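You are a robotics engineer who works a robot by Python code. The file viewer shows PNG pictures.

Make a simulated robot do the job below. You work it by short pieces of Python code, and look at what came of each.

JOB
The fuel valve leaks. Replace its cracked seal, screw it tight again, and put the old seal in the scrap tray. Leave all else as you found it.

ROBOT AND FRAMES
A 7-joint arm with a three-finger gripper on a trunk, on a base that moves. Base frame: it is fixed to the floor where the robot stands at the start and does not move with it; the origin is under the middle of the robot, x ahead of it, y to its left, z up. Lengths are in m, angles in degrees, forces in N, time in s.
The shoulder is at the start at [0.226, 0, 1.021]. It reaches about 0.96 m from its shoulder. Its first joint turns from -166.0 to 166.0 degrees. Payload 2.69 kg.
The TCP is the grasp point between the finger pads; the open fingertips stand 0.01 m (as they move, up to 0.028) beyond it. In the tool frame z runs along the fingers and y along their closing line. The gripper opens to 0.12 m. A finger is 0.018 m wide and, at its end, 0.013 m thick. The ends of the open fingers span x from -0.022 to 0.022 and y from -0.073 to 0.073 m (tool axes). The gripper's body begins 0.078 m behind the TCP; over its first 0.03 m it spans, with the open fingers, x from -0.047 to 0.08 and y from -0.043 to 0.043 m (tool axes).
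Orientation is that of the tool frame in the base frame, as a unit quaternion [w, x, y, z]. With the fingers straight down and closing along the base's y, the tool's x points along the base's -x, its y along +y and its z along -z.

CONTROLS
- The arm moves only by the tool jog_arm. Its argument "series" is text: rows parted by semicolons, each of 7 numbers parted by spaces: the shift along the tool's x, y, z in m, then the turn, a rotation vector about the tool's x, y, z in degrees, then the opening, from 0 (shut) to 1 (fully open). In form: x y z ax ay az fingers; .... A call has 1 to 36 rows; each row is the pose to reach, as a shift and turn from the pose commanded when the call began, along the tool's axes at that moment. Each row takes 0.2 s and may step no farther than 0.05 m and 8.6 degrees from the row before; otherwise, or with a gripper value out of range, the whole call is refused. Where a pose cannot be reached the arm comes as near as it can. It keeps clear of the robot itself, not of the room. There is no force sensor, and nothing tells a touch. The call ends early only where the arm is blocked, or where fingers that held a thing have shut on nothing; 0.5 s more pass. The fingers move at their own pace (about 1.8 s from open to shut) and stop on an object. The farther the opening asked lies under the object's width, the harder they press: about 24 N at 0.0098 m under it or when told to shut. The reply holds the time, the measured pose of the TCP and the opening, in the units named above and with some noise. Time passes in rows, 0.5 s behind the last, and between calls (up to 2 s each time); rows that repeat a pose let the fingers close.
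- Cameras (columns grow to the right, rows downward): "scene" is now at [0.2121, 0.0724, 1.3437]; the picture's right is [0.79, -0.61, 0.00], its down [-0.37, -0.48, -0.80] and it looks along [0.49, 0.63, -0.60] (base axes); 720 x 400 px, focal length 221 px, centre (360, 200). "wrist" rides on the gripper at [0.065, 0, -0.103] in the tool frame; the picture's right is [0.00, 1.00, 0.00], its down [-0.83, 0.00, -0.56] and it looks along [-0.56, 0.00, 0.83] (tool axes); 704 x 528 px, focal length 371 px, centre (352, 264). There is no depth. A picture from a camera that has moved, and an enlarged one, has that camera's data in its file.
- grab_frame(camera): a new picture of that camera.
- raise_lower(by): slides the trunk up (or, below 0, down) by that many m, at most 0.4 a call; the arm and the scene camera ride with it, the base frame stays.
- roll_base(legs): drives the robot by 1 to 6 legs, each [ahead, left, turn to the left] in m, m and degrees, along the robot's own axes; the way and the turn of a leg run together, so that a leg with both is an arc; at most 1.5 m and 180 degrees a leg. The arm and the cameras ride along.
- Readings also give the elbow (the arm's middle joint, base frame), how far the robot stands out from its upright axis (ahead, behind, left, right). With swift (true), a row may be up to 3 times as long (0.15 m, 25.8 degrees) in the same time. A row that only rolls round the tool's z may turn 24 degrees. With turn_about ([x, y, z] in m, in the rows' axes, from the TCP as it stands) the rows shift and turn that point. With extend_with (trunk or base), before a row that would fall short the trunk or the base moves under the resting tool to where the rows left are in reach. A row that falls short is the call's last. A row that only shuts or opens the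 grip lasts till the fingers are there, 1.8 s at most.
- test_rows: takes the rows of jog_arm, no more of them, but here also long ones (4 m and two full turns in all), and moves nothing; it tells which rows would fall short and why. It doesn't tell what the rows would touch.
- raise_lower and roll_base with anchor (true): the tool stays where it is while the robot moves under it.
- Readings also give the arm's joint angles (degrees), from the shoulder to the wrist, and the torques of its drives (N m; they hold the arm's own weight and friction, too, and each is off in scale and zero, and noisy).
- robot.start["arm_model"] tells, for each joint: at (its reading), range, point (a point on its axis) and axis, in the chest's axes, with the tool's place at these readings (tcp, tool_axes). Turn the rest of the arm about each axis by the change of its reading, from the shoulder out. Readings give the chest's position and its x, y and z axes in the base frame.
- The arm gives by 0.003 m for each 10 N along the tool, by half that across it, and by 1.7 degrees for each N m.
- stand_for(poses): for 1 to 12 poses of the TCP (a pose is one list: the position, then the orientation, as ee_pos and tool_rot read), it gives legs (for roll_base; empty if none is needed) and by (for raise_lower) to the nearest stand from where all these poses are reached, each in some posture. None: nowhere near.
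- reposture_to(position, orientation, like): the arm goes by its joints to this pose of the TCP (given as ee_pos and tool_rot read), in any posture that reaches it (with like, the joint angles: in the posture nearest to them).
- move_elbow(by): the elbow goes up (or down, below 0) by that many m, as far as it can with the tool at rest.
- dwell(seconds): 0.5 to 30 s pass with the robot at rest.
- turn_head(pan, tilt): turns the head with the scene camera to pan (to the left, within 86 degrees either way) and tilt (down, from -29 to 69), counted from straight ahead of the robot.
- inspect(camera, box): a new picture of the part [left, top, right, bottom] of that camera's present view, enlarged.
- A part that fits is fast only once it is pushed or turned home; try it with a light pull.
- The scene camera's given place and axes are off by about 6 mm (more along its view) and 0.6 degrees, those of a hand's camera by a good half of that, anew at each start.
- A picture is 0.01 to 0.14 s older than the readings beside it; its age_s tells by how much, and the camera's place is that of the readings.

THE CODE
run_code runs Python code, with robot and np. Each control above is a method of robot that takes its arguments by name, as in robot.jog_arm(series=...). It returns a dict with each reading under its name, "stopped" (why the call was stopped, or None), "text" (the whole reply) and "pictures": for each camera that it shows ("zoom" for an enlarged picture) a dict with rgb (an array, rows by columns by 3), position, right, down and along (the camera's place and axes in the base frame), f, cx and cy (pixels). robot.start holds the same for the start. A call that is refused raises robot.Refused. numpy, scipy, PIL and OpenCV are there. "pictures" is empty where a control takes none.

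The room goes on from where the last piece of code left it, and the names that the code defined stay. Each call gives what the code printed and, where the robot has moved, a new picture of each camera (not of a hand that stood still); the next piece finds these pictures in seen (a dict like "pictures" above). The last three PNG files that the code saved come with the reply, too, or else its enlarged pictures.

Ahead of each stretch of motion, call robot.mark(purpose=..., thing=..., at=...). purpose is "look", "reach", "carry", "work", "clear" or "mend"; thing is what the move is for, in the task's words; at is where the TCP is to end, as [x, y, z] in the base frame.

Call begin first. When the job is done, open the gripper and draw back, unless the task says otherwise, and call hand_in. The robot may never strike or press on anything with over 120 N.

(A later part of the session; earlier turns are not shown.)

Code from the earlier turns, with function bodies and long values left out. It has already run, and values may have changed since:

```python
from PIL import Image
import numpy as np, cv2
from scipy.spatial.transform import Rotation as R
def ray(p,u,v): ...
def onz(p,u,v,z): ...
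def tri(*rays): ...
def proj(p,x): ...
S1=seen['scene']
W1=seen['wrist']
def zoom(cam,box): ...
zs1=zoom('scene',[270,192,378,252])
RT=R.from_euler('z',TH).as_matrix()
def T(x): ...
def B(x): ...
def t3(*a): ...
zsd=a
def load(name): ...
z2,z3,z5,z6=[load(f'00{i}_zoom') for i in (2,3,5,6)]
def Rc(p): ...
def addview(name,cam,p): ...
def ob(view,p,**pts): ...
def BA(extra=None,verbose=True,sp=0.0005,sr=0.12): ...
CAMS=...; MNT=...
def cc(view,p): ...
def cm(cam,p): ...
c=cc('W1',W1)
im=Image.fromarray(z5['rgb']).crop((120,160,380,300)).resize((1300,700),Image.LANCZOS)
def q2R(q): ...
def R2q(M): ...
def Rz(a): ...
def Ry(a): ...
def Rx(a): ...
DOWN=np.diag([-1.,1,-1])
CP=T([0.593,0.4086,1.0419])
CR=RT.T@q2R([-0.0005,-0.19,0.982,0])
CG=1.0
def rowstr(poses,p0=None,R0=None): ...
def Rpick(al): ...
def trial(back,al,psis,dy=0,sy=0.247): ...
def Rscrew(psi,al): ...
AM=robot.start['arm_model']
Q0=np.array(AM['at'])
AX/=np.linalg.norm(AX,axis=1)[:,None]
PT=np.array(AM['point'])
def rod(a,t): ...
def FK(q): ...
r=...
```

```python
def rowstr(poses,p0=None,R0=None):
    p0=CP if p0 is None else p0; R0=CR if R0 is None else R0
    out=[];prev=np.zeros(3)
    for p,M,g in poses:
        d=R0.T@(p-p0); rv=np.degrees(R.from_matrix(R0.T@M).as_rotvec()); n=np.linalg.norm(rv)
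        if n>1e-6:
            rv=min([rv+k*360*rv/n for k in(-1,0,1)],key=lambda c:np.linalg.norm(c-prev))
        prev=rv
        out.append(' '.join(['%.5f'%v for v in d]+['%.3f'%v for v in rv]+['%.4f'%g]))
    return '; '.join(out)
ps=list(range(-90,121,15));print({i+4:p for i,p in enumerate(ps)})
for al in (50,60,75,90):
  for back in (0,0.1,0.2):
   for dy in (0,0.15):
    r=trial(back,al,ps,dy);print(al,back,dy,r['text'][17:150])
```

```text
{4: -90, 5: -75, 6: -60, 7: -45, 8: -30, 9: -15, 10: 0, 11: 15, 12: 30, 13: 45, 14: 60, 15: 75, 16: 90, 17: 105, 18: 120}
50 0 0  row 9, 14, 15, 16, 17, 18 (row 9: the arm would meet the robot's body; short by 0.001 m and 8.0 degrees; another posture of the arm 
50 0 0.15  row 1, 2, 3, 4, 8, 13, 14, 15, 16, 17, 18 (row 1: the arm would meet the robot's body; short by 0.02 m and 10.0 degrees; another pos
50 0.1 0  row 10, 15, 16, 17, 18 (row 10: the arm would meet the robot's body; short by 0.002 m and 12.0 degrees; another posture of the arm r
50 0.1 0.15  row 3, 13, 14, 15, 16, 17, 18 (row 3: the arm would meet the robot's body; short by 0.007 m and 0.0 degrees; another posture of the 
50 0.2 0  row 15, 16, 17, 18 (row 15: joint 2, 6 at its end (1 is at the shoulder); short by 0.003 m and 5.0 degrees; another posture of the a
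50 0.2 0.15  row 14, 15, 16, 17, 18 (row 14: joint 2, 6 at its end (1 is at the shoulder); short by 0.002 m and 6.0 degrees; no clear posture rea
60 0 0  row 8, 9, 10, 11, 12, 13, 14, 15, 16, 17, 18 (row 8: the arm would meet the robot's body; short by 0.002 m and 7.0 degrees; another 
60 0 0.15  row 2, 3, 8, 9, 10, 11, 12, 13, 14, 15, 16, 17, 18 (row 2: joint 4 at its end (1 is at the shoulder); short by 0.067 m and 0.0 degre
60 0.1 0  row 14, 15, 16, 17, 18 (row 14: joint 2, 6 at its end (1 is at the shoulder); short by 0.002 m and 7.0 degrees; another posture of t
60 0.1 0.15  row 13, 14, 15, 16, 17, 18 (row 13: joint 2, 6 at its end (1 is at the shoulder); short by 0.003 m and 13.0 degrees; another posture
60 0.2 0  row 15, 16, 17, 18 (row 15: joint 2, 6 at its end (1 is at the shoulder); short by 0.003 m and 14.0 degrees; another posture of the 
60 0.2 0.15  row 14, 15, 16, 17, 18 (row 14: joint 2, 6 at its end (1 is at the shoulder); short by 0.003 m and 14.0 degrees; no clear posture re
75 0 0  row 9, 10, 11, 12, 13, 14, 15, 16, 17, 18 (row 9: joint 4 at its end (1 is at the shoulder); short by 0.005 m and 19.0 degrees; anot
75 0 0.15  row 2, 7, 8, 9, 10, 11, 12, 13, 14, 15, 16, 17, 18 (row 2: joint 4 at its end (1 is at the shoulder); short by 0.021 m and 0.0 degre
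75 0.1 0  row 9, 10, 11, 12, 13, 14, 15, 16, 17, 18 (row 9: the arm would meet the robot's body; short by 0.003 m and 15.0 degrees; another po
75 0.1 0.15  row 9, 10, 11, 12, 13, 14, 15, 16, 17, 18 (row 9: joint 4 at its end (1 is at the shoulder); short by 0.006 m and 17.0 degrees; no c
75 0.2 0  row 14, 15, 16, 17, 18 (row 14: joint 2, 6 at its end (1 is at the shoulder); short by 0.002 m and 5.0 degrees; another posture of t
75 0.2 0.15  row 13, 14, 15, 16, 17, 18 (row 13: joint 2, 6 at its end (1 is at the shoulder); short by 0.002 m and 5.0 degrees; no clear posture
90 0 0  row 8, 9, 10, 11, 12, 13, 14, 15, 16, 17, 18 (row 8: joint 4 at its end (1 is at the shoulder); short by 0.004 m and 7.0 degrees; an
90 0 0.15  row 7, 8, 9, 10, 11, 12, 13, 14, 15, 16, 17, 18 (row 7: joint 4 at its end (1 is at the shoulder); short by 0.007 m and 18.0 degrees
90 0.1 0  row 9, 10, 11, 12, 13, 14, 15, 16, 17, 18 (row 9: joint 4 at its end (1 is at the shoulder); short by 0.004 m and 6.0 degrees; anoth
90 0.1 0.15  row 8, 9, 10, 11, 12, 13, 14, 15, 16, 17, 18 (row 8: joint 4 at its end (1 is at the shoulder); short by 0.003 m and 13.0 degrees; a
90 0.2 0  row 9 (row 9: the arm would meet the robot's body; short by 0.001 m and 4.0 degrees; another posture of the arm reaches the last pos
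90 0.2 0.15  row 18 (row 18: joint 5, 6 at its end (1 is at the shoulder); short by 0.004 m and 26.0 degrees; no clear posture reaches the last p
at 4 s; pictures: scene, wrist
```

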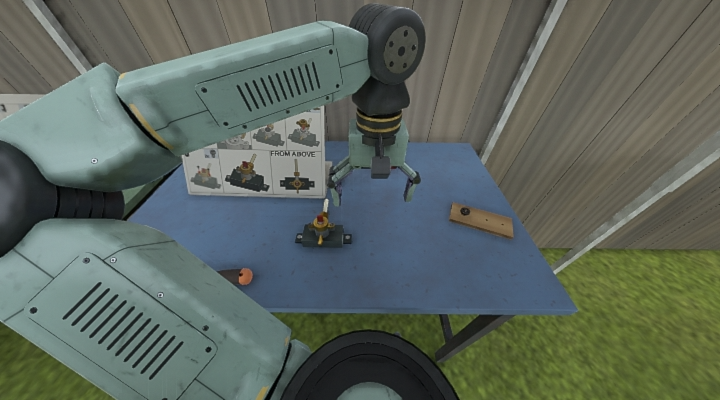

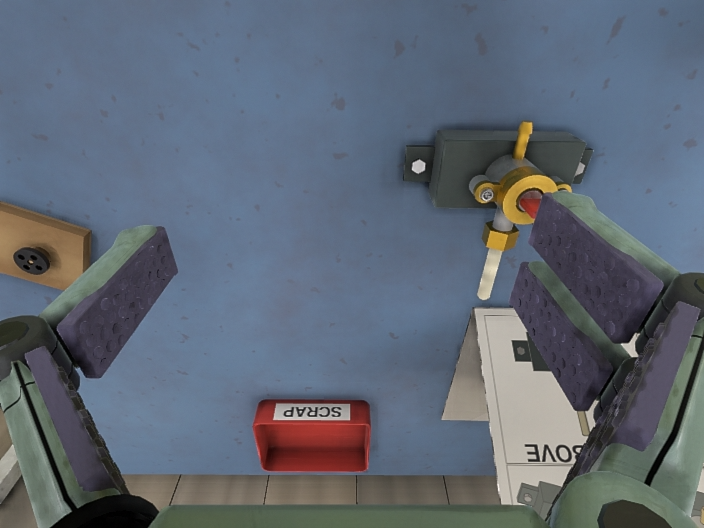

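```python
ps=[-90,-100,-110,-120,-130,-110,-90,-60,-45,-30,-20,-10,0,10,20,30,40,50,60,70,80,90,100]
for al in (55,62):
  for back in (0.12,0.16,0.2):
   for dy in (-0.16,-0.08,0):
    o=[]
    for sy in (0.247,0.297):
        r=trial(back,al,ps,dy,sy);t=r['text']
        import re
        m=re.search(r'row ([\d, ]+)\(',t)
        o.append([ps[int(k)-4] if int(k)>3 else 'p'+k for k in m.group(1).replace(' ','').split(',')] if m else t)
    print(al,back,dy,o)
print(t3(ray(cc('S0',z2),548,133),ray(cc('S1',S1),324,104)))
```

```text
55 0.12 -0.16 [[-110, -120, -130, -110, -90, -60, 90, 100], [-90, -100, -110, -120, -130, -110, -90, -60, 100]]
55 0.12 -0.08 [[-120, -130, -110, -90, 80, 90, 100], [-110, -120, -130, -110, -60, 80, 90, 100]]
55 0.12 0 [[-130, 70, 80, 90, 100], [-120, -130, -110, -90, 70, 80, 90, 100]]
55 0.16 -0.16 [[-100, -110, -120, -130, -110, -90, -60, 90, 100], [-90, -100, -110, -120, -130, -110, -90, -60, 100]]
55 0.16 -0.08 [[-110, -120, -130, -110, 80, 90, 100], [-110, -120, -130, -110, -90, -60, 90, 100]]
55 0.16 0 [[-120, -130, -110, -60, 70, 80, 90, 100], [-120, -130, -110, 80, 90, 100]]
55 0.2 -0.16 [[-90, -100, -110, -120, -130, -110, -90, -60, 100], [-90, -100, -110, -120, -130, -110, -90, -60]]
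55 0.2 -0.08 [[-110, -120, -130, -110, -90, -60, 90, 100], [-100, -110, -120, -130, -110, -90, -60, 90, 100]]
55 0.2 0 [[-120, -130, -110, -60, 70, 80, 90, 100], [-110, -120, -130, -110, -60, 80, 90, 100]]
62 0.12 -0.16 [[-100, -110, -120, -130, -110, -90, -30, 80, 90, 100], [-90, -100, -110, -120, -130, -110, -90, -30, 90, 100]]
62 0.12 -0.08 [[-120, -130, -110, -30, 70, 80, 90, 100], [-110, -120, -130, -110, -90, -30, 80, 90, 100]]
62 0.12 0 [[-130, 60, 70, 80, 90, 100], [-120, -130, -110, -30, 70, 80, 90, 100]]
62 0.16 -0.16 [[-100, -110, -120, -130, -110, -90, 90, 100], [-90, -100, -110, -120, -130, -110, -90, -60, 100]]
62 0.16 -0.08 [[-110, -120, -130, -110, 80, 90, 100], [-100, -110, -120, -130, -110, -90, 80, 90, 100]]
62 0.16 0 [[-120, -130, -110, 70, 80, 90, 100], [-120, -130, -110, -30, 70, 80, 90, 100]]
62 0.2 -0.16 [[-90, -100, -110, -120, -130, -110, -90, -60, 90, 100], [-90, -100, -110, -120, -130, -110, -90, -60, 100]]
62 0.2 -0.08 [[-110, -120, -130, -110, -90, -30, 80, 90, 100], [-100, -110, -120, -130, -110, -90, -30, 90, 100]]
62 0.2 0 [[-120, -130, -110, -45, 70, 80, 90, 100], [-110, -120, -130, -110, -30, 80, 90, 100]]
(array([0.9547, 0.2616, 1.1306]), array([0.0149, 0.0149]))
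at 4 s; pictures: scene, wrist
```

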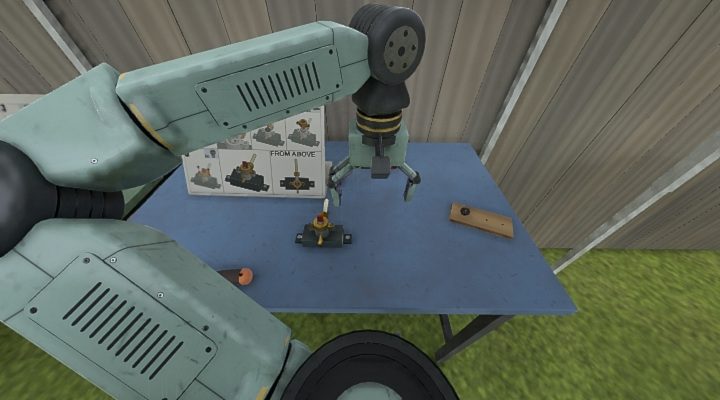

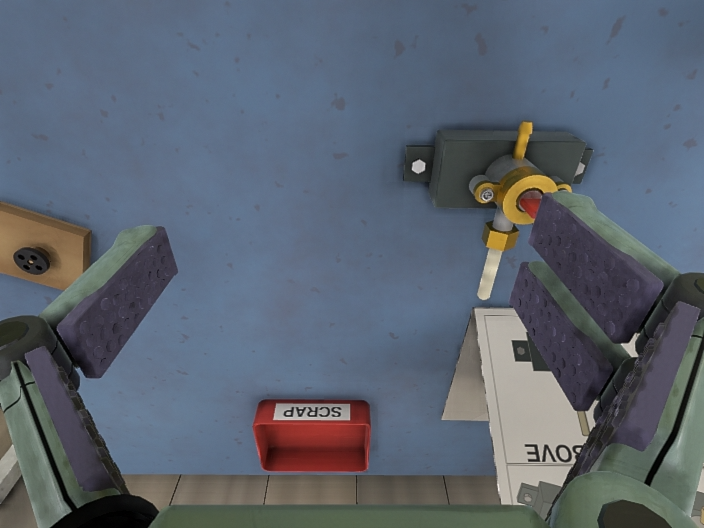

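```python
def interp(a,b,t):
    rv=R.from_matrix(b[1]@a[1].T).as_rotvec()
    return (a[0]+(b[0]-a[0])*t,R.from_rotvec(rv*t).as_matrix()@a[1],a[2]+(b[2]-a[2])*t)
def ang(A,B_): return np.degrees(np.linalg.norm(R.from_matrix(B_@A.T).as_rotvec()))
def path(wps,v=0.04,w=8.0,start=None,ease=True):
    W_=[start or (CP,CR,CG)]
    for p,M,g in wps:
        W_.append((W_[-1][0] if p is None else np.array(p,float),W_[-1][1] if M is None else M,W_[-1][2] if g is None else g))
    L=np.array([max(np.linalg.norm(b[0]-a[0])/v,ang(a[1],b[1])/w,1e-6) for a,b in zip(W_,W_[1:])]);C=np.r_[0,np.cumsum(L)]
    n=1
    while True:
        k=np.arange(n);sp=np.minimum(1,np.minimum((k+1)*0.5,(n-k)*0.4)) if ease else np.ones(n)
        if sp.sum()>=C[-1]-1e-9:break
        n+=1
    out=[]
    for s in np.cumsum(sp)/sp.sum()*C[-1]:
        i=min(max(np.searchsorted(C,s)-1,0),len(L)-1);out.append(interp(W_[i],W_[i+1],min(1,(s-C[i])/L[i])))
    out[-1]=W_[-1]
    return out
LOG=[]
def report(r):
    p=T(r['ee_pos']);M=RT.T@q2R(r['tool_rot'])
    print('t',r['t'],'stopped',r['stopped'],'cmd',CP,'err mm',np.round((p-CP)*1000,1),'deg',np.round(np.degrees(R.from_matrix(M@CR.T).as_rotvec()),2),'w',r['grip_width'])
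    print('   q',r['joint angles'],'tq',r['joint torques'],'trunk',r['trunk travel left (down, up)'][1])
def run(poses,quiet=False,**kw):
    global CP,CR,CG,LAST
    for i in range(0,len(poses),36):
        ch=poses[i:i+36]
        r=robot.jog_arm(series=rowstr(ch),**kw);CP,CR,CG=ch[-1];LAST=r
        LOG.append((CP.copy(),CR.copy(),CG,{k:v for k,v in r.items() if k!='pictures'}))
        if not quiet or r['stopped']: report(r)
        if r['stopped']: print(r['text']);raise RuntimeError('stopped')
    return r
def mark(purpose,thing,at): robot.mark(purpose=purpose,thing=thing,at=[round(float(v),4) for v in B(at)])
def test(poses): 
    t=robot.test_rows(series=rowstr([(np.array(p,float),M,g) for p,M,g in poses]))['text'];print(t);return t
base=[([.625,.46,.96],Rpick(90),.5),([.625,.46,.883],Rpick(90),.5),([.625,.46,.96],Rpick(90),.5),([.68,.3,1.08],Rscrew(-90,45),.5),([.716,.21,1.1],Rscrew(-90,90),.5),([.716,.21,1.03],Rscrew(-90,90),.5),([.716,.21,1.03],Rscrew(-90,45),.5),([.716,.21,1.04],Rscrew(-90,0),.5)]
for zz in (1.09,1.12,1.15):
  for sy in (.247,.297):
    test(base+[([.734,sy,zz],Rscrew(p,0),.5) for p in (-90,-150,-200,-210,-150,-90,0,60,90,110,120)])
```

```text
every row is in reach
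every row is in reach
every row is in reach
every row is in reach
would fall short: row 10, 11, 12, 13, 14, 15, 16, 17, 18, 19 (row 10: the arm would meet the robot's body; short by 0.001 m and 58.0 degrees; another posture of the arm reaches the last pose; with extend_with the robot looks for a place from which the rows are in reach)
would fall short: row 9, 10, 11, 12, 13, 14, 15, 16, 17, 18, 19 (row 9: the arm would meet the robot's body; short by 0.021 m and 0.0 degrees; another posture of the arm reaches the last pose; with extend_with the robot looks for a place from which the rows are in reach)
at 4 s; pictures: scene, wrist
```

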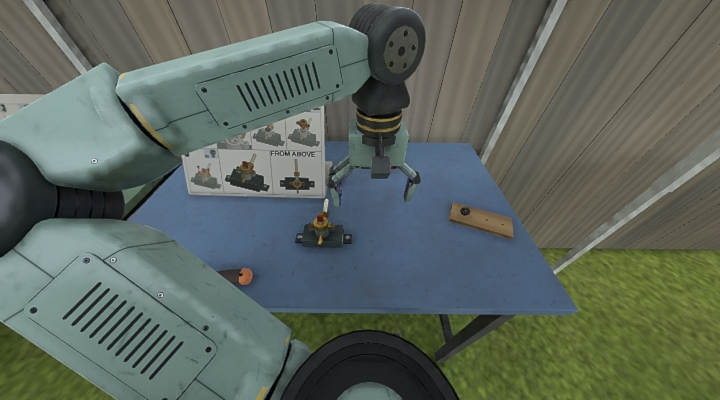

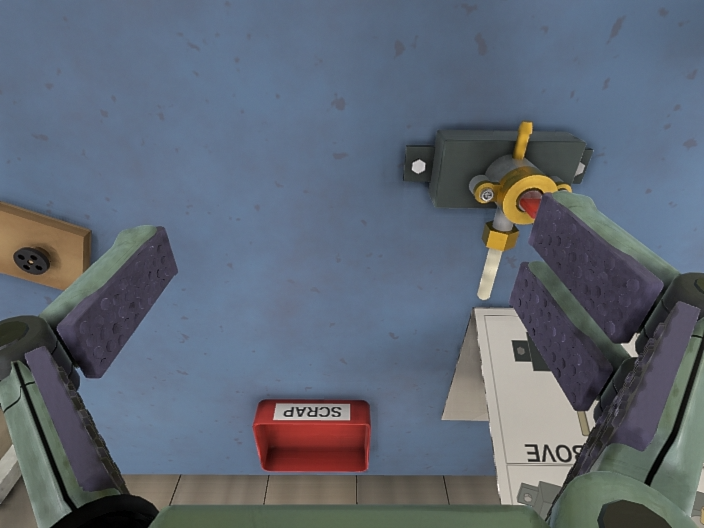

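```python
mark('reach','screwdriver',[.625,.46,.883])
run(path([([.685,.29,1.01],Rz(50)@DOWN,0.85)]))
W2=robot.grab_frame(camera='wrist')['pictures']['wrist']
def zat(cam,pT,w=110):
    p=robot.grab_frame(camera=cam)['pictures'][cam];H,Wd=p['rgb'].shape[:2]
    u,v=proj(cm(cam,p),B(pT));h=w*H/Wd
    l=int(round(min(max(u-w/2,0),Wd-w)));t=int(round(min(max(v-h/2,0),H-h)))
    return zoom(cam,[l,t,l+w,t+h])
zw2=zat('wrist',[.734,.272,.92],160)
zw2b=zat('wrist',[.734,.222,.87],120)
zs2=zat('scene',[.734,.26,.9],72)
```

```text
t 6.1 stopped None cmd [0.685 0.29  1.01 ] err mm [ 1.5  1.9 -1.1] deg [-0.17  0.19 -0.04] w 0.103
   q [-92.2, 111.4, 60.6, 125.9, 54.9, 98.9, 87.9] tq [-1.19, 10.47, -8.5, -4.43, -0.05, 0.13, -0.02] trunk 0.015
at 6 s; pictures: scene, wrist, 114_zoom.png, 116_zoom.png, 118_zoom.png
```

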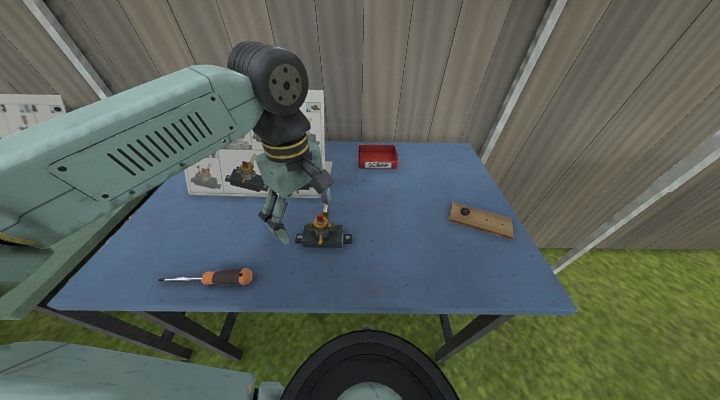

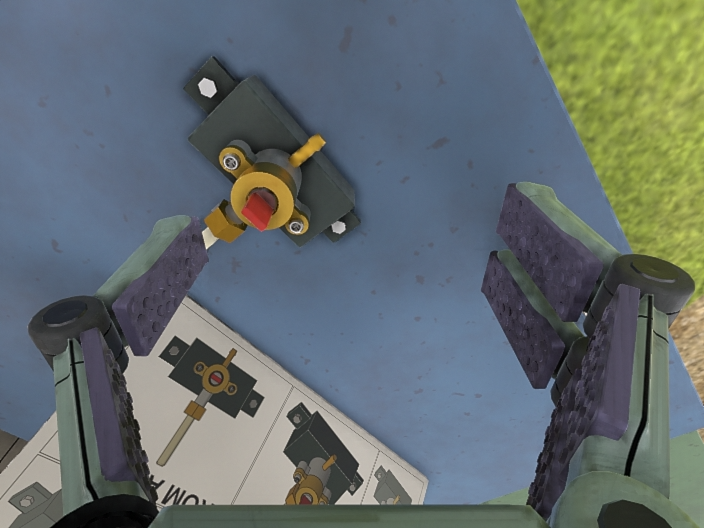

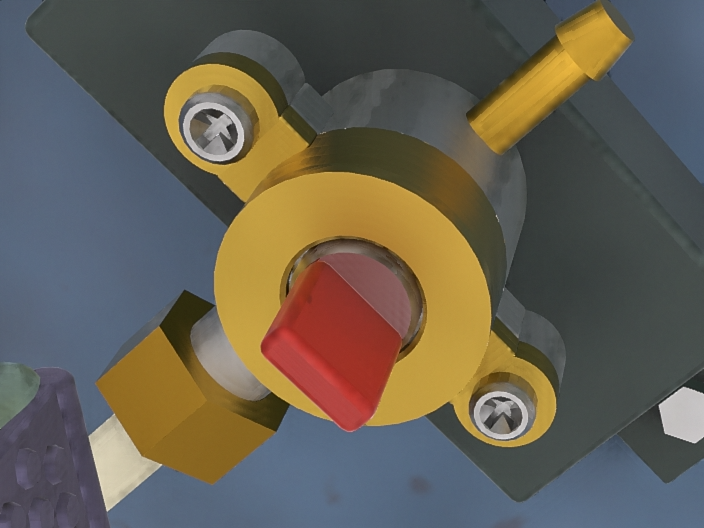

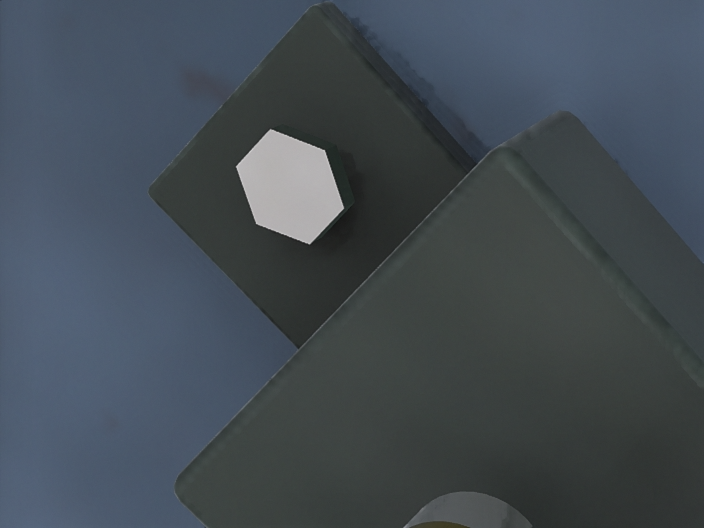

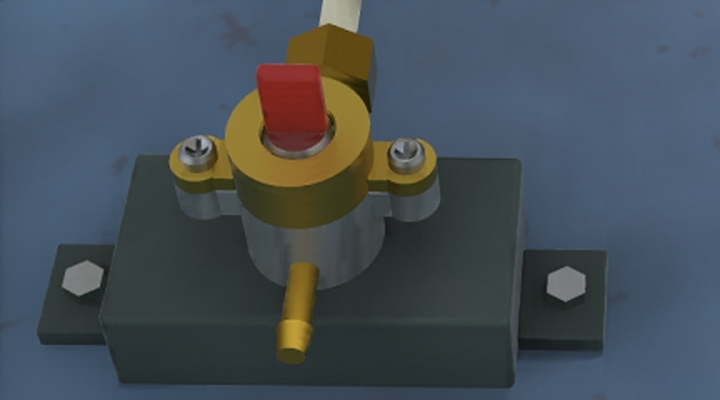

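```python
S2=robot.grab_frame(camera='scene')['pictures']['scene']
addview('W2','wrist',zw2);addview('S2','scene',zs2)
ob('W2',zw2,screwR=(213.5,131.5),screwL=(501,414),captop=(352.5,303,2))
ob('W2',zw2b,boltR=(290.5,186.5),flFR=(148,191,3),flNR=(319,2,3),blNR=(503,148,5),blFR=(174,488,5),blNRb=(569,109,5))
ob('W2',W2,boltL=(338.3,227.2,.5))
ob('S2',zs2,screwR=(406.5,150.5,2),screwL=(196,147.5,2),captop=(298,128,4),boltR=(566.5,283.5,2),boltL=(83,276.5,2),flFR=(607,251,3),flNR=(605,339,3),blNR=(514,324,5),blFR=(522,159,4),blNRb=(513,387,4))
ob('W1',W1,flFR=(403,181.5,.7),flNR=(406,147,.7),blFR=(435,207.5,.8))
def ex(P): return [(P[k][2]-P['h1'][2])/0.0003 for k in('h2','bFR','bFL','bNR','bNL')]+[(P[a][2]-P[b][2])/s for a,b,s in [('bNRb','bNLb',3e-4),('screwR','screwL',1e-4),('boltR','boltL',1e-4),('flFR','flNR',1e-4),('blNR','blFR',1e-4),('blNRb','bNRb',1.5e-3)]]
MNT,CAMS,PTS=BA(ex)
zsd2=zoom('scene',[152,248,260,308])
zr=zat('wrist',T(PTS['screwR']),40);zl=zat('wrist',T(PTS['screwL']),40)
def ortho(p,c,half,n=500):
    g=(np.arange(n)+.5)/n*2*half-half
    X,Y=np.meshgrid(-g,-g,indexing='ij')
    P=np.stack([c[0]+X,c[1]+Y,np.full_like(X,c[2])],-1)@RT.T-p['position']
    z=P@p['along'];u=p['cx']+p['f']*(P@p['right'])/z-.5;v=p['cy']+p['f']*(P@p['down'])/z-.5
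    return cv2.remap(np.ascontiguousarray(p['rgb']),u.astype('f4'),v.astype('f4'),cv2.INTER_CUBIC)
Image.fromarray(np.hstack([ortho(cc('W2',zl),T(PTS['screwL']),.006),ortho(cc('W2',zr),T(PTS['screwR']),.006)])).save('a.png')
Image.fromarray(zsd2['rgb']).save('b.png')
```

```text
cost 11.828491136810184 n 55
wrist [-0.6318 -0.4391  0.0932] [0.0468 0.3566 0.0158] sd [1.2646 1.5688 2.2681] [0.1931 0.1786 0.1716]
scene [-6.0032  0.7691 -4.745 ] [-0.0474  0.2754 -0.313 ] sd [2.3944 2.6419 2.7321] [0.2538 0.2501 0.1791]
bFL [ 0.8622 -0.0954  0.865 ] [2.9 2.  3.1]
bFR [ 0.8007 -0.2432  0.865 ] [3.  2.3 3.1]
bNL [ 0.798  -0.0692  0.8649] [2.4 1.7 3.1]
bNLb [ 0.7977 -0.0689  0.8535] [2.5 1.8 3.2]
bNR [ 0.7367 -0.2168  0.865 ] [2.6 2.2 3.1]
bNRb [ 0.7359 -0.2167  0.8535] [2.7 2.2 3.2]
blFR [0.7613 0.2251 0.8803] [2.2 1.7 4. ]
blNR [0.7103 0.2253 0.8803] [1.8 1.5 4. ]
blNRb [0.7095 0.2256 0.8535] [1.6 1.5 3.4]
boltL [0.7362 0.3372 0.8625] [1.7 2.3 3.7]
boltR [0.7352 0.2126 0.8625] [1.9 1.5 3.7]
captop [0.7359 0.275  0.9235] [1.8 2.  3.7]
flFR [0.7496 0.2024 0.8563] [2.1 1.5 3.8]
flNR [0.7215 0.2026 0.8563] [1.8 1.4 3.8]
h1 [ 0.7937 -0.1702  0.865 ] [2.7 2.1 3.1]
h2 [ 0.7783 -0.207   0.8649] [2.7 2.2 3.1]
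screwL [0.7362 0.3003 0.9159] [1.8 2.1 3.5]
screwR [0.736  0.25   0.9159] [1.9 1.7 3.5]
sdhole [0.6176 0.4329 0.8896] [2.2 4.5 6.4]
seal [ 0.8165 -0.1147  0.877 ] [2.6 1.9 3.1]
at 6 s; pictures: a.png, b.png
```

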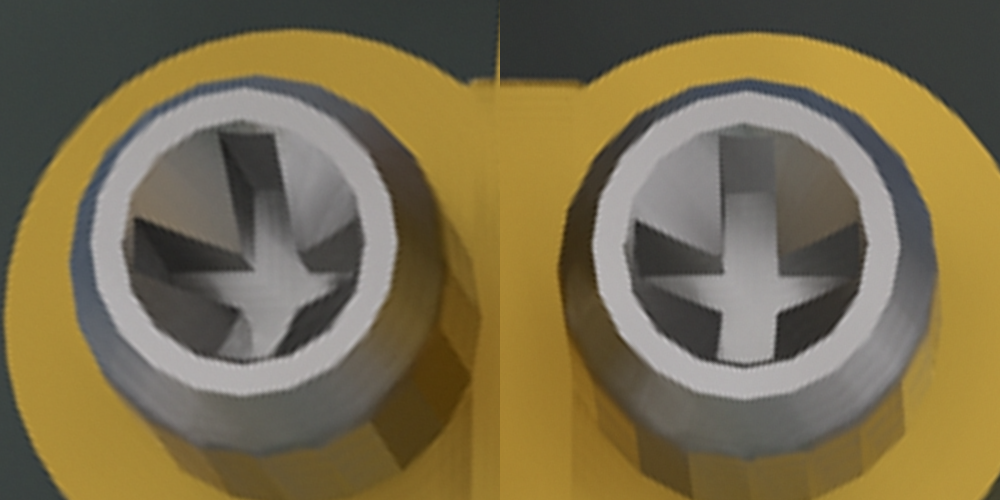

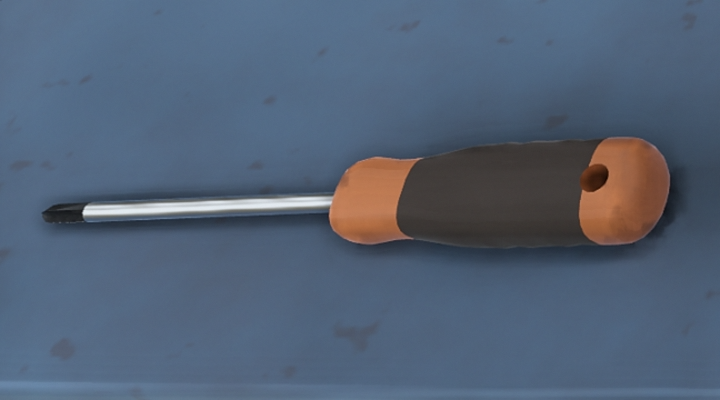

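```python
c=cc('S2',zsd2)
for n,u,v,z in [('tip',42,214,.868),('bit',84,212,.868),('neck',336,204,.868),('butt',668,191,.868),('mid',520,195,.868)]: print(n,T(onz(c,u,v,z)))
print(t3(ray(c,42,214),ray(cc('S0',z5),134,181)))
mark('reach','screwdriver',[.625,.46,.883])
run(path([([.625,.462,.935],Rz(90)@DOWN,0.5)]))
W3=robot.grab_frame(camera='wrist')['pictures']['wrist']
zw3=zat('wrist',[.625,.61,.868],60)
zw3b=zat('wrist',[.625,.46,.868],350)
zs3=zat('scene',[.625,.48,.89],130)
```

```text
tip [0.6154 0.6199 0.868 ]
bit [0.6161 0.6067 0.868 ]
neck [0.6193 0.526  0.868 ]
butt [0.6244 0.4188 0.868 ]
mid [0.6227 0.4671 0.868 ]
(array([0.6171, 0.6237, 0.8641]), array([0.0002, 0.0002]))
t 8.4 stopped None cmd [0.625 0.462 0.935] err mm [ 0.8 -1.1 -1.9] deg [0.   0.   0.12] w 0.06
   q [-115.5, 104.3, 72.8, 124.5, 68.6, 95.5, 77.8] tq [-1.78, 12.1, -9.85, -2.89, -0.15, 0.05, -0.08] trunk 0.015
at 8 s; pictures: scene, wrist, 129_zoom.png, 131_zoom.png, 133_zoom.png
```

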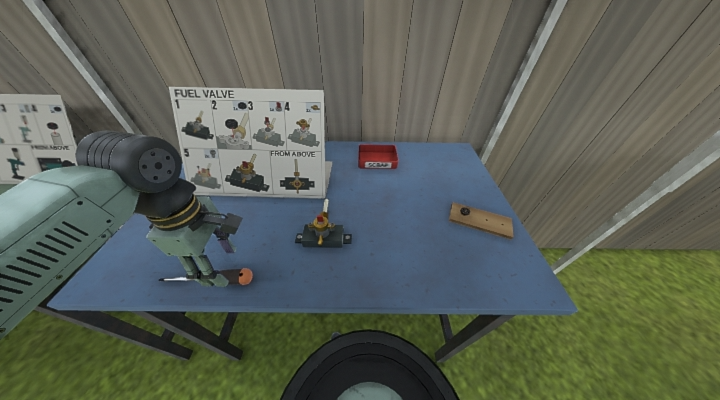

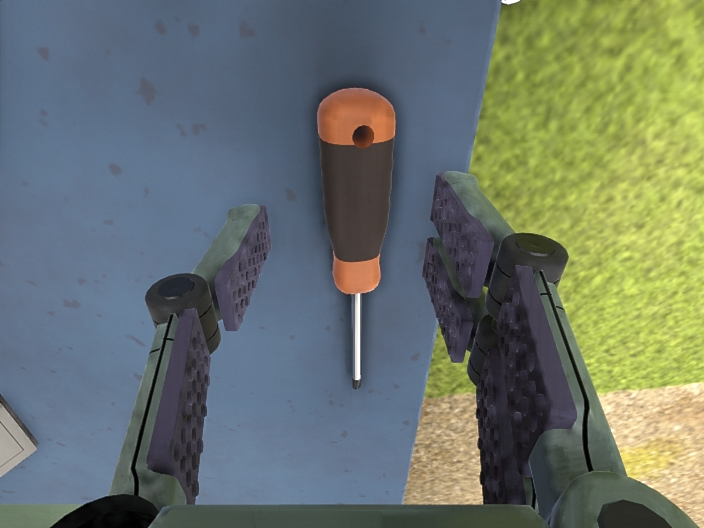

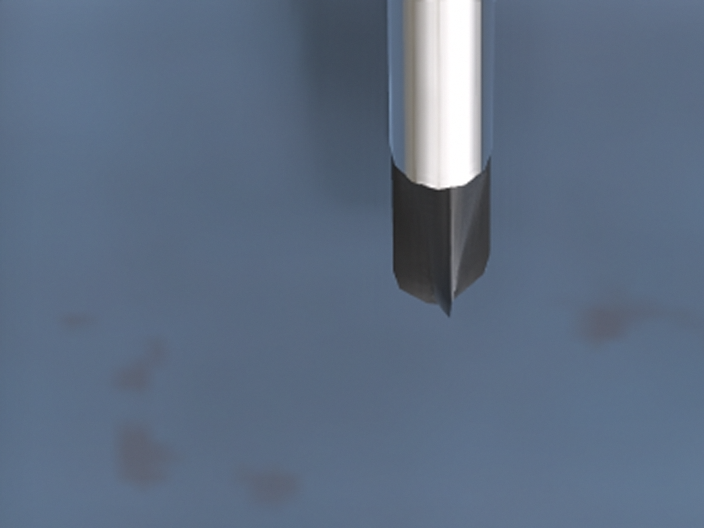

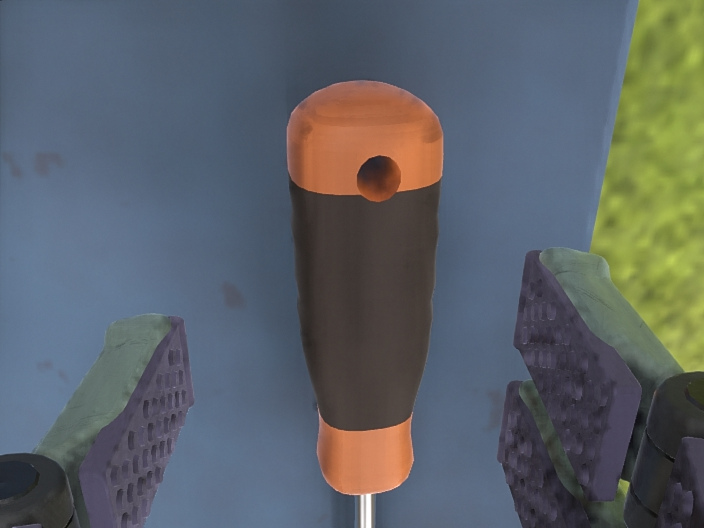

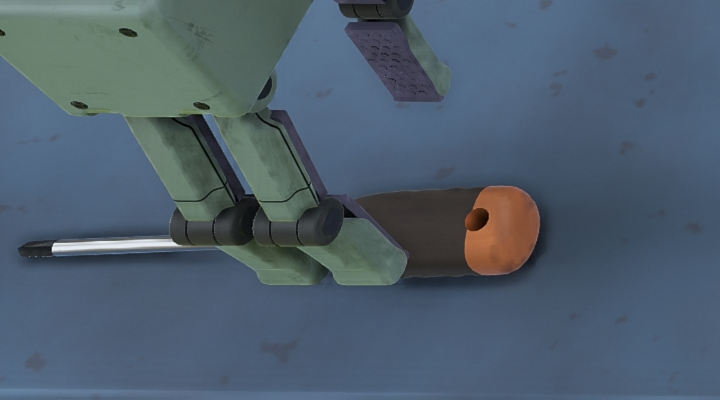

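```python
S3=robot.grab_frame(camera='scene')['pictures']['scene']
zs3v=zat('scene',[.734,.26,.9],72)
addview('W3','wrist',zw3);addview('S3','scene',zs3)
ob('W3',zw3b,sdhole=(379,178.5));ob('W3',zw3,sdtip=(441,300,5))
ob('S3',zs3,sdhole=(477,219.5),sdtip=(18,249,2));ob('S2',zsd2,sdhole=(595,178),sdtip=(42,214,2));ob('S0',z5,sdtip=(134,181))
print(zs3v['cx'],zs3v['cy'],zs2['cx'],zs2['cy'],cv2.phaseCorrelate(zs2['rgb'].mean(2),zs3v['rgb'].mean(2)))
sh=cv2.phaseCorrelate(zs2['rgb'].mean(2),zs3v['rgb'].mean(2))[0]
ob('S3',zs3v,**{k:(u+sh[0],v+sh[1],2) for k,(u,v) in dict(screwR=(406.5,150.5),screwL=(196,147.5),boltR=(566.5,283.5),boltL=(83,276.5)).items()})
MNT,CAMS,PTS=BA(ex)
c=cc('W3',W3)
for n,u,v,z in [('bl',318,125,.868),('br',396,125,.868),('l',322,190,.868),('r',391,190,.868),('l',325,225,.868),('r',388,225,.868),('l',333,275,.868),('r',381,275,.868),('butt',357,88,.868),('tip',357,389,.865)]: print(n,T(onz(c,u,v,z)))
CAM_T=np.array([0.065,0,-0.103]);a_=np.radians(33.8);CAM_R=np.array([[0,1,0],[-np.cos(a_),0,-np.sin(a_)],[-np.sin(a_),0,np.cos(a_)]]).T
Mt=q2R(LAST['tool_rot']);print(Mt.T@(W3['position']-LAST['ee_pos']),Mt.T@Rc(W3))
def tray(p,u,v):
    o=CAM_T+CAM_R@MNT['wrist'][:3];M=CAM_R@R.from_rotvec(MNT['wrist'][3:]).as_matrix()
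    d=M@np.array([(u-p['cx'])/p['f'],(v-p['cy'])/p['f'],1]);return o,d/np.linalg.norm(d)
def ton(p,u,v,ax,val):
    o,d=tray(p,u,v);return o+d*(val-o[ax])/d[ax]
for u,v,y in [(184,319,-.03),(193,402,-.03),(527,253,.03),(514,346,.03),(509,383,.03),(499,460,.03)]: print(ton(zw3b,u,v,1,y))
for u,v,y in [(164,227,-.06),(178,268,-.06),(544,194,.06),(528,242,.06),(521,264,.06),(510,302,.06)]: print(ton(W1,u,v,1,y))
a=zoom('scene',[166,84,330,156]);a=zoom('scene',[196,98,292,152])
```

```text
680.0 -80.0 690.0 -90.0 ((-9.738235128915164, 9.180898937492259), 0.8275893017384208)
cost 14.878126862276067 n 66
wrist [-0.7246 -0.9802 -0.4241] [-0.0608  0.3543 -0.0467] sd [1.1846 1.5047 2.1973] [0.181  0.1749 0.1678]
scene [-6.9739  0.0316 -5.1322] [-0.1643  0.3495 -0.4893] sd [2.0228 2.4388 2.3175] [0.2125 0.2133 0.152 ]
bFL [ 0.8623 -0.0959  0.865 ] [2.8 1.9 3. ]
bFR [ 0.8013 -0.2444  0.8651] [2.8 2.2 3. ]
bNL [ 0.7981 -0.0698  0.865 ] [2.3 1.7 3. ]
bNLb [ 0.7979 -0.0695  0.8535] [2.4 1.7 3.1]
bNR [ 0.737  -0.218   0.8651] [2.5 2.1 3. ]
bNRb [ 0.7362 -0.2179  0.8535] [2.6 2.1 3.1]
blFR [0.7614 0.2252 0.8795] [2.1 1.7 3.9]
blNR [0.7102 0.2253 0.8795] [1.7 1.4 3.9]
blNRb [0.7092 0.2256 0.8534] [1.5 1.4 3.3]
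boltL [0.736  0.3377 0.8615] [1.6 2.2 3.5]
boltR [0.7353 0.2125 0.8615] [1.8 1.4 3.5]
captop [0.7358 0.2751 0.9229] [1.7 1.9 3.5]
flFR [0.7498 0.2023 0.8553] [2.  1.5 3.7]
flNR [0.7215 0.2025 0.8553] [1.7 1.4 3.7]
h1 [ 0.7941 -0.1712  0.865 ] [2.6 2.  3. ]
h2 [ 0.7788 -0.2081  0.865 ] [2.6 2.1 3. ]
screwL [0.7361 0.3006 0.9152] [1.6 2.  3.4]
screwR [0.7359 0.25   0.9152] [1.7 1.7 3.4]
sdhole [0.6201 0.436  0.8834] [1.1 1.6 3.1]
sdtip [0.6194 0.6304 0.8555] [1.7 3.5 3.6]
seal [ 0.8168 -0.1155  0.877 ] [2.5 1.9 3. ]
bl [0.6392 0.4354 0.868 ]
br [0.6055 0.4351 0.868 ]
l [0.6386 0.4653 0.868 ]
r [0.6057 0.465  0.868 ]
l [0.6378 0.4841 0.868 ]
r [0.6059 0.4839 0.868 ]
l [0.6344 0.5151 0.868 ]
r [0.6078 0.515  0.868 ]
butt [0.6226 0.4206 0.868 ]
tip [0.6194 0.6171 0.865 ]
[ 0.0642  0.0014 -0.1018] [[ 0.0026 -0.8308 -0.5566]
 [ 1.      0.0026  0.0008]
 [ 0.0008 -0.5566  0.8308]]
[ 0.01  -0.03   0.017]
[-0.006  -0.03    0.0153]
[0.0197 0.03   0.0233]
[0.0014 0.03   0.0236]
[-0.0066  0.03    0.0236]
[-0.0248  0.03    0.0232]
[ 0.0096 -0.06    0.0025]
[-0.0068 -0.06    0.0031]
[0.0198 0.06   0.0055]
[0.0021 0.06   0.0061]
[-0.007   0.06    0.0062]
[-0.024   0.06    0.0057]
at 8 s; pictures: 137_zoom.png, 138_zoom.png, 139_zoom.png
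```

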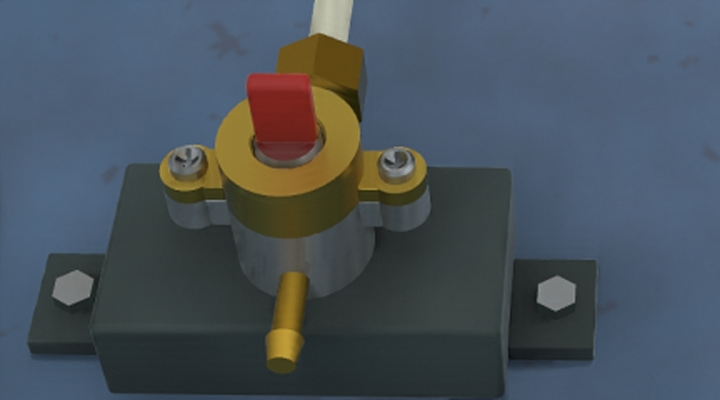

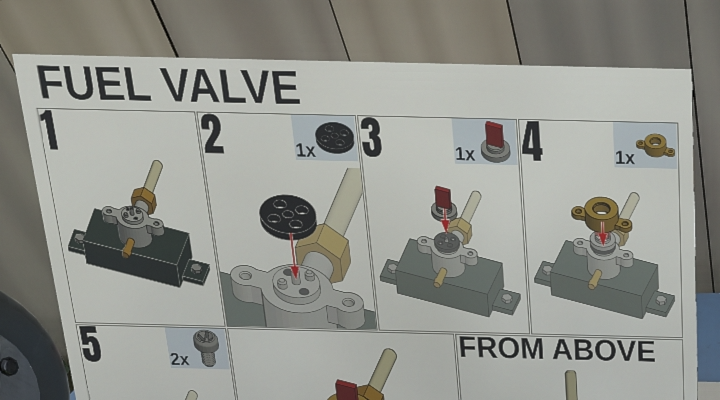

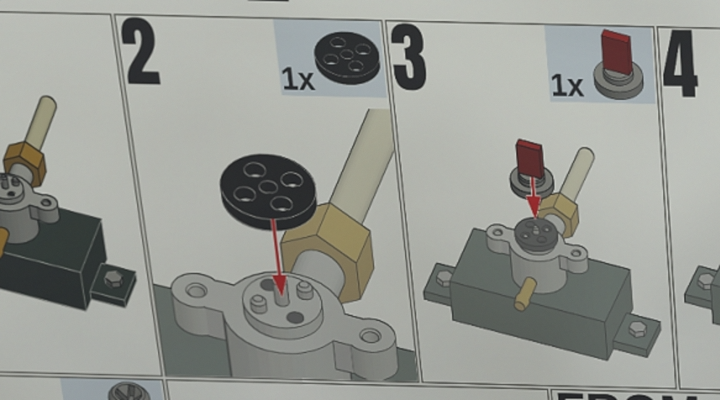

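```python
PICK=(np.array([.6215,.458,.8825]),Rz(91)@DOWN)
mark('reach','screwdriver',PICK[0])
ps=path([(PICK[0],PICK[1],0.45)],v=0.02)
run(ps+[(PICK[0],PICK[1],0.0)])
zg=zoom('wrist',[200,90,510,322])
zs=zat('scene',[.625,.48,.87],130)
```

```text
t 10.5 stopped None cmd [0.6215 0.458  0.8825] err mm [ 0.5 -1.4 -1.1] deg [ 0.06 -0.09 -0.06] w 0.0331
   q [-116.0, 101.0, 78.9, 128.3, 74.6, 91.7, 75.5] tq [-1.87, 11.79, -9.76, -2.4, -0.08, 0.1, -0.02] trunk 0.015
at 11 s; pictures: scene, wrist, 141_zoom.png, 143_zoom.png
```

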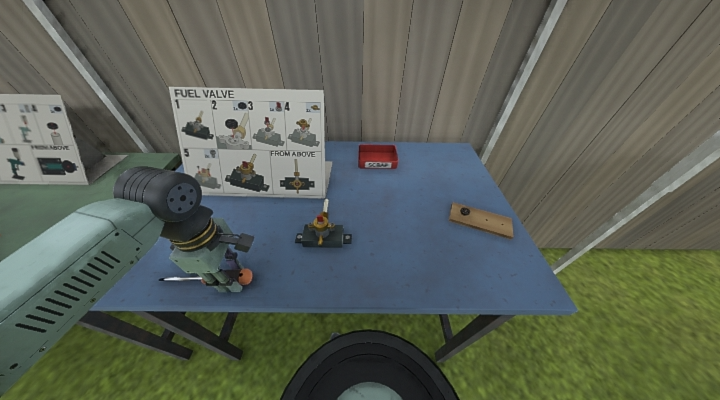

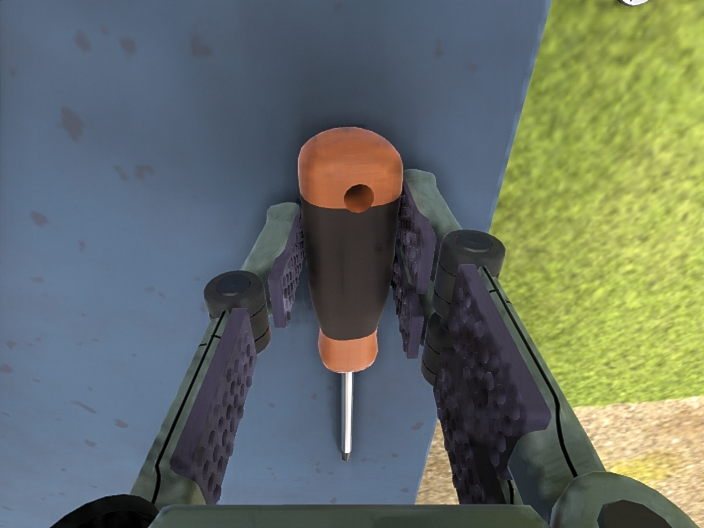

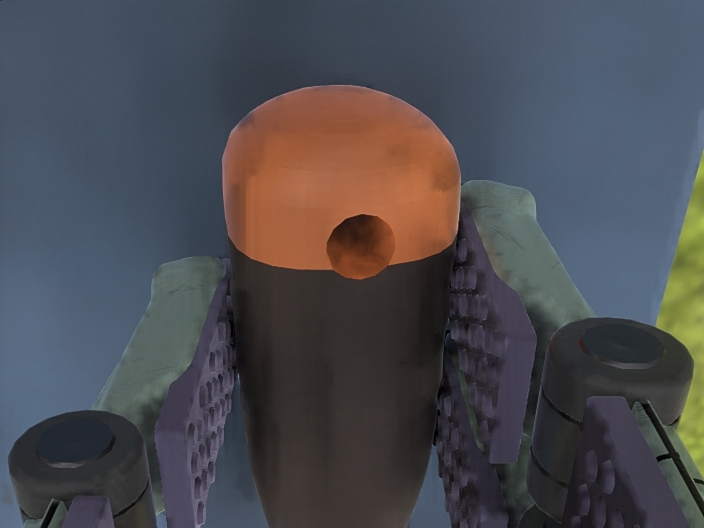

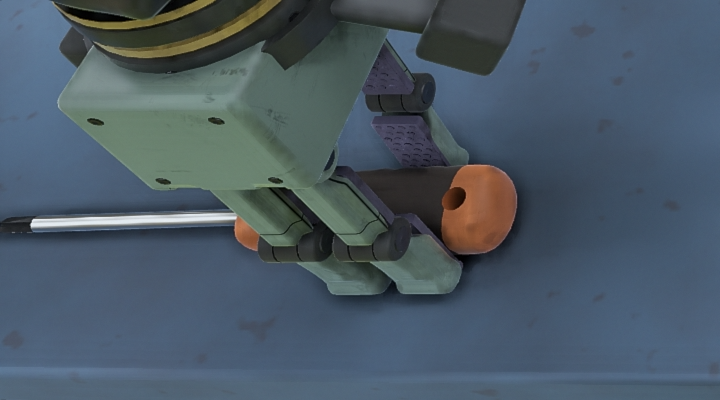

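```python
W4=robot.grab_frame(camera='wrist')['pictures']['wrist']
zt=zoom('wrist',[316,430,376,475])
addview('W4','wrist',W4)
TIP=ton(W4,345,459.5,0,-0.168);print(TIP, ton(W4,359,198,2,0.0))
Mc=Rscrew(-90,75);pc=np.array([.722,.212,.880])-Mc@TIP
ps=path([([.622,.45,.945],Rscrew(-89.5,3),0),([.655,.235,1.065],Rscrew(-90,62),0),(pc+[-.02,0,.015],Rscrew(-90,73),0),(pc,Mc,0)],v=0.035,w=7)
for p,M,g in ps: print(p+M@TIP)
if 'every' in test(ps):
    mark('carry','screwdriver',pc);run(ps)
    zt2=zoom('wrist',[286,400,406,490]);zs=zat('scene',[.722,.22,.89],90);zs_=zat('scene',pc,220)
```

```text
[-0.168  -0.0036  0.0236] [0.0208 0.002  0.    ]
[0.6227 0.6236 0.8727]
[0.6237 0.6188 0.9004]
[0.6263 0.601  0.9095]
[0.6301 0.5714 0.9045]
[0.6339 0.5398 0.9002]
[0.6377 0.5063 0.8969]
[0.6415 0.471  0.8948]
[0.6453 0.4341 0.8942]
[0.6491 0.3956 0.8951]
[0.6528 0.3559 0.8978]
[0.6566 0.3151 0.9023]
[0.6693 0.2746 0.9026]
[0.6922 0.235  0.8975]
[0.7116 0.215  0.8882]
[0.722 0.212 0.88 ]
every row is in reach
t 14.0 stopped None cmd [0.7184 0.1913 1.0484] err mm [ 0.2  0.1 -0.4] deg [-0.02  0.05 -0.16] w 0.0331
   q [-94.1, 84.9, 72.8, 120.4, 19.0, 70.9, 65.1] tq [-1.76, 12.03, -10.51, -1.18, -1.77, -0.54, -0.07] trunk 0.015
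at 14 s; pictures: scene, wrist, 149_zoom.png, 151_zoom.png, 153_zoom.png
```

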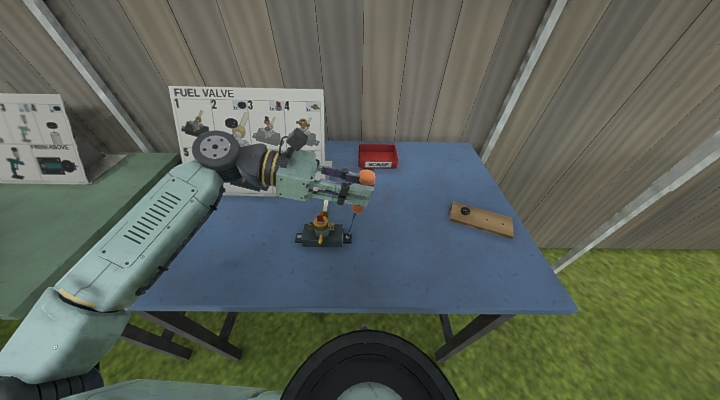

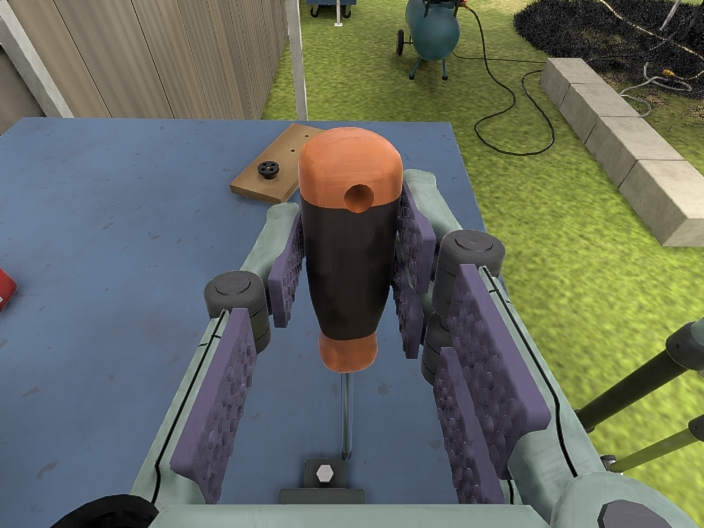

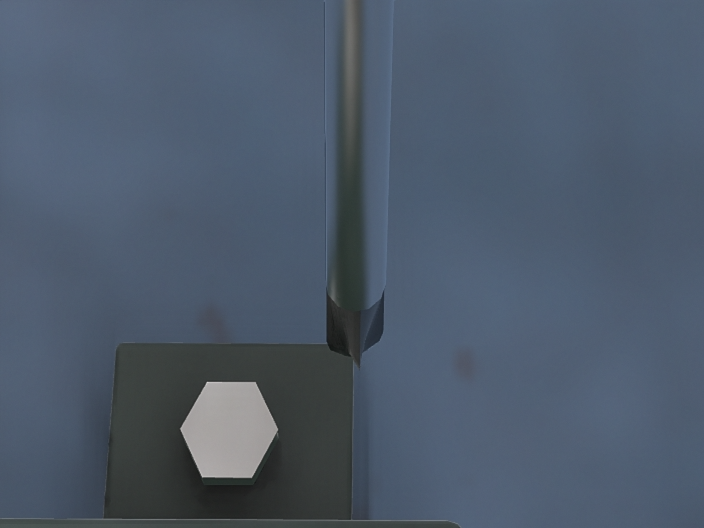

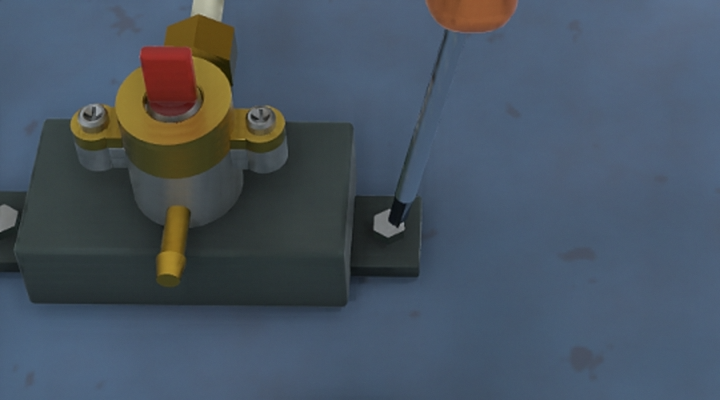

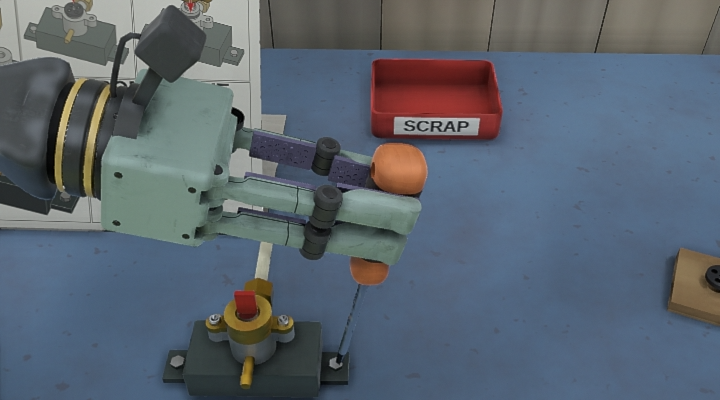

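```python
W5=robot.grab_frame(camera='wrist')['pictures']['wrist']
zb5=zoom('wrist',[220,118,340,208])
addview('W5','wrist',zt2);addview('S5','scene',zs)
def scene_lock(name):
    z=zat('scene',[.734,.26,.9],72);addview(name,'scene',z);o={}
    for k,(u,v) in dict(boltR=(566.5,283.5),boltL=(83,276.5)).items():
        a,b=int(u)-35,int(v)-35;t=zs2['rgb'][b:b+70,a:a+70]
        a0,b0=max(a-40,0),max(b-40,0)
        m=cv2.matchTemplate(np.ascontiguousarray(z['rgb'][b0:b+110,a0:a+110]),np.ascontiguousarray(t),cv2.TM_CCOEFF_NORMED);_,mx,_,(i,j)=cv2.minMaxLoc(m)
        if mx>.85:o[k]=(u+a0+i-a,v+b0+j-b,2)
    print(name,o);ob(name,z,**o);return z
scene_lock('S5')
ob('W5',zt2,boltR=(229,430),flFR=(117,344,3),flNR=(352,345,3),tip5=(355,352,5))
ob('S5',zs,tip5=(394,226,2),screwR=(260.5,116,2),screwL=(92.5,114,2),boltR=(388.5,223,2))
MNT,CAMS,PTS=BA(ex)
```

```text
S5 {'boltL': (72, 281.5, 2)}
cost 16.89648196217321 n 75
wrist [-0.6795 -2.3497  2.1203] [ 0.0103  0.3724 -0.0316] sd [1.1507 1.0851 0.9425] [0.1662 0.1626 0.1445]
scene [-7.0048  1.4162 -2.9614] [-0.2378  0.3361 -0.4996] sd [1.9691 2.1029 1.6604] [0.2051 0.1872 0.1286]
bFL [ 0.8619 -0.0956  0.862 ] [2.4 1.6 1.9]
bFR [ 0.8011 -0.244   0.862 ] [2.2 2.1 1.8]
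bNL [ 0.7979 -0.0695  0.8619] [1.9 1.4 1.8]
bNLb [ 0.7976 -0.0692  0.8505] [2.  1.5 2. ]
bNR [ 0.7369 -0.2177  0.862 ] [1.9 2.  1.8]
bNRb [ 0.7361 -0.2175  0.8506] [2. 2. 2.]
blFR [0.7613 0.2253 0.8765] [1.9 0.9 2.8]
blNR [0.7101 0.2255 0.8765] [1.6 0.8 2.8]
blNRb [0.709  0.2258 0.8504] [1.4 0.8 2.3]
boltL [0.7359 0.3379 0.8584] [1.5 1.3 2.1]
boltR [0.7352 0.2127 0.8584] [1.5 0.7 2.1]
captop [0.7357 0.2753 0.9199] [1.6 1.1 2.3]
flFR [0.7493 0.2025 0.8528] [1.6 0.7 2.3]
flNR [0.7212 0.2027 0.8528] [1.5 0.7 2.3]
h1 [ 0.7939 -0.1709  0.862 ] [2.  1.9 1.8]
h2 [ 0.7786 -0.2078  0.862 ] [2.1 2.  1.8]
screwL [0.736  0.3008 0.9122] [1.5 1.2 2. ]
screwR [0.7358 0.2502 0.9122] [1.5 0.9 2. ]
sdhole [0.6199 0.4362 0.8803] [1.  1.4 2.1]
sdtip [0.6193 0.6309 0.8521] [1.3 3.3 2.6]
seal [ 0.8166 -0.1152  0.8739] [2.  1.7 1.8]
tip5 [0.7208 0.2096 0.8775] [1.5 0.8 2.3]
at 14 s; pictures: 156_zoom.png, 158_zoom.png
```

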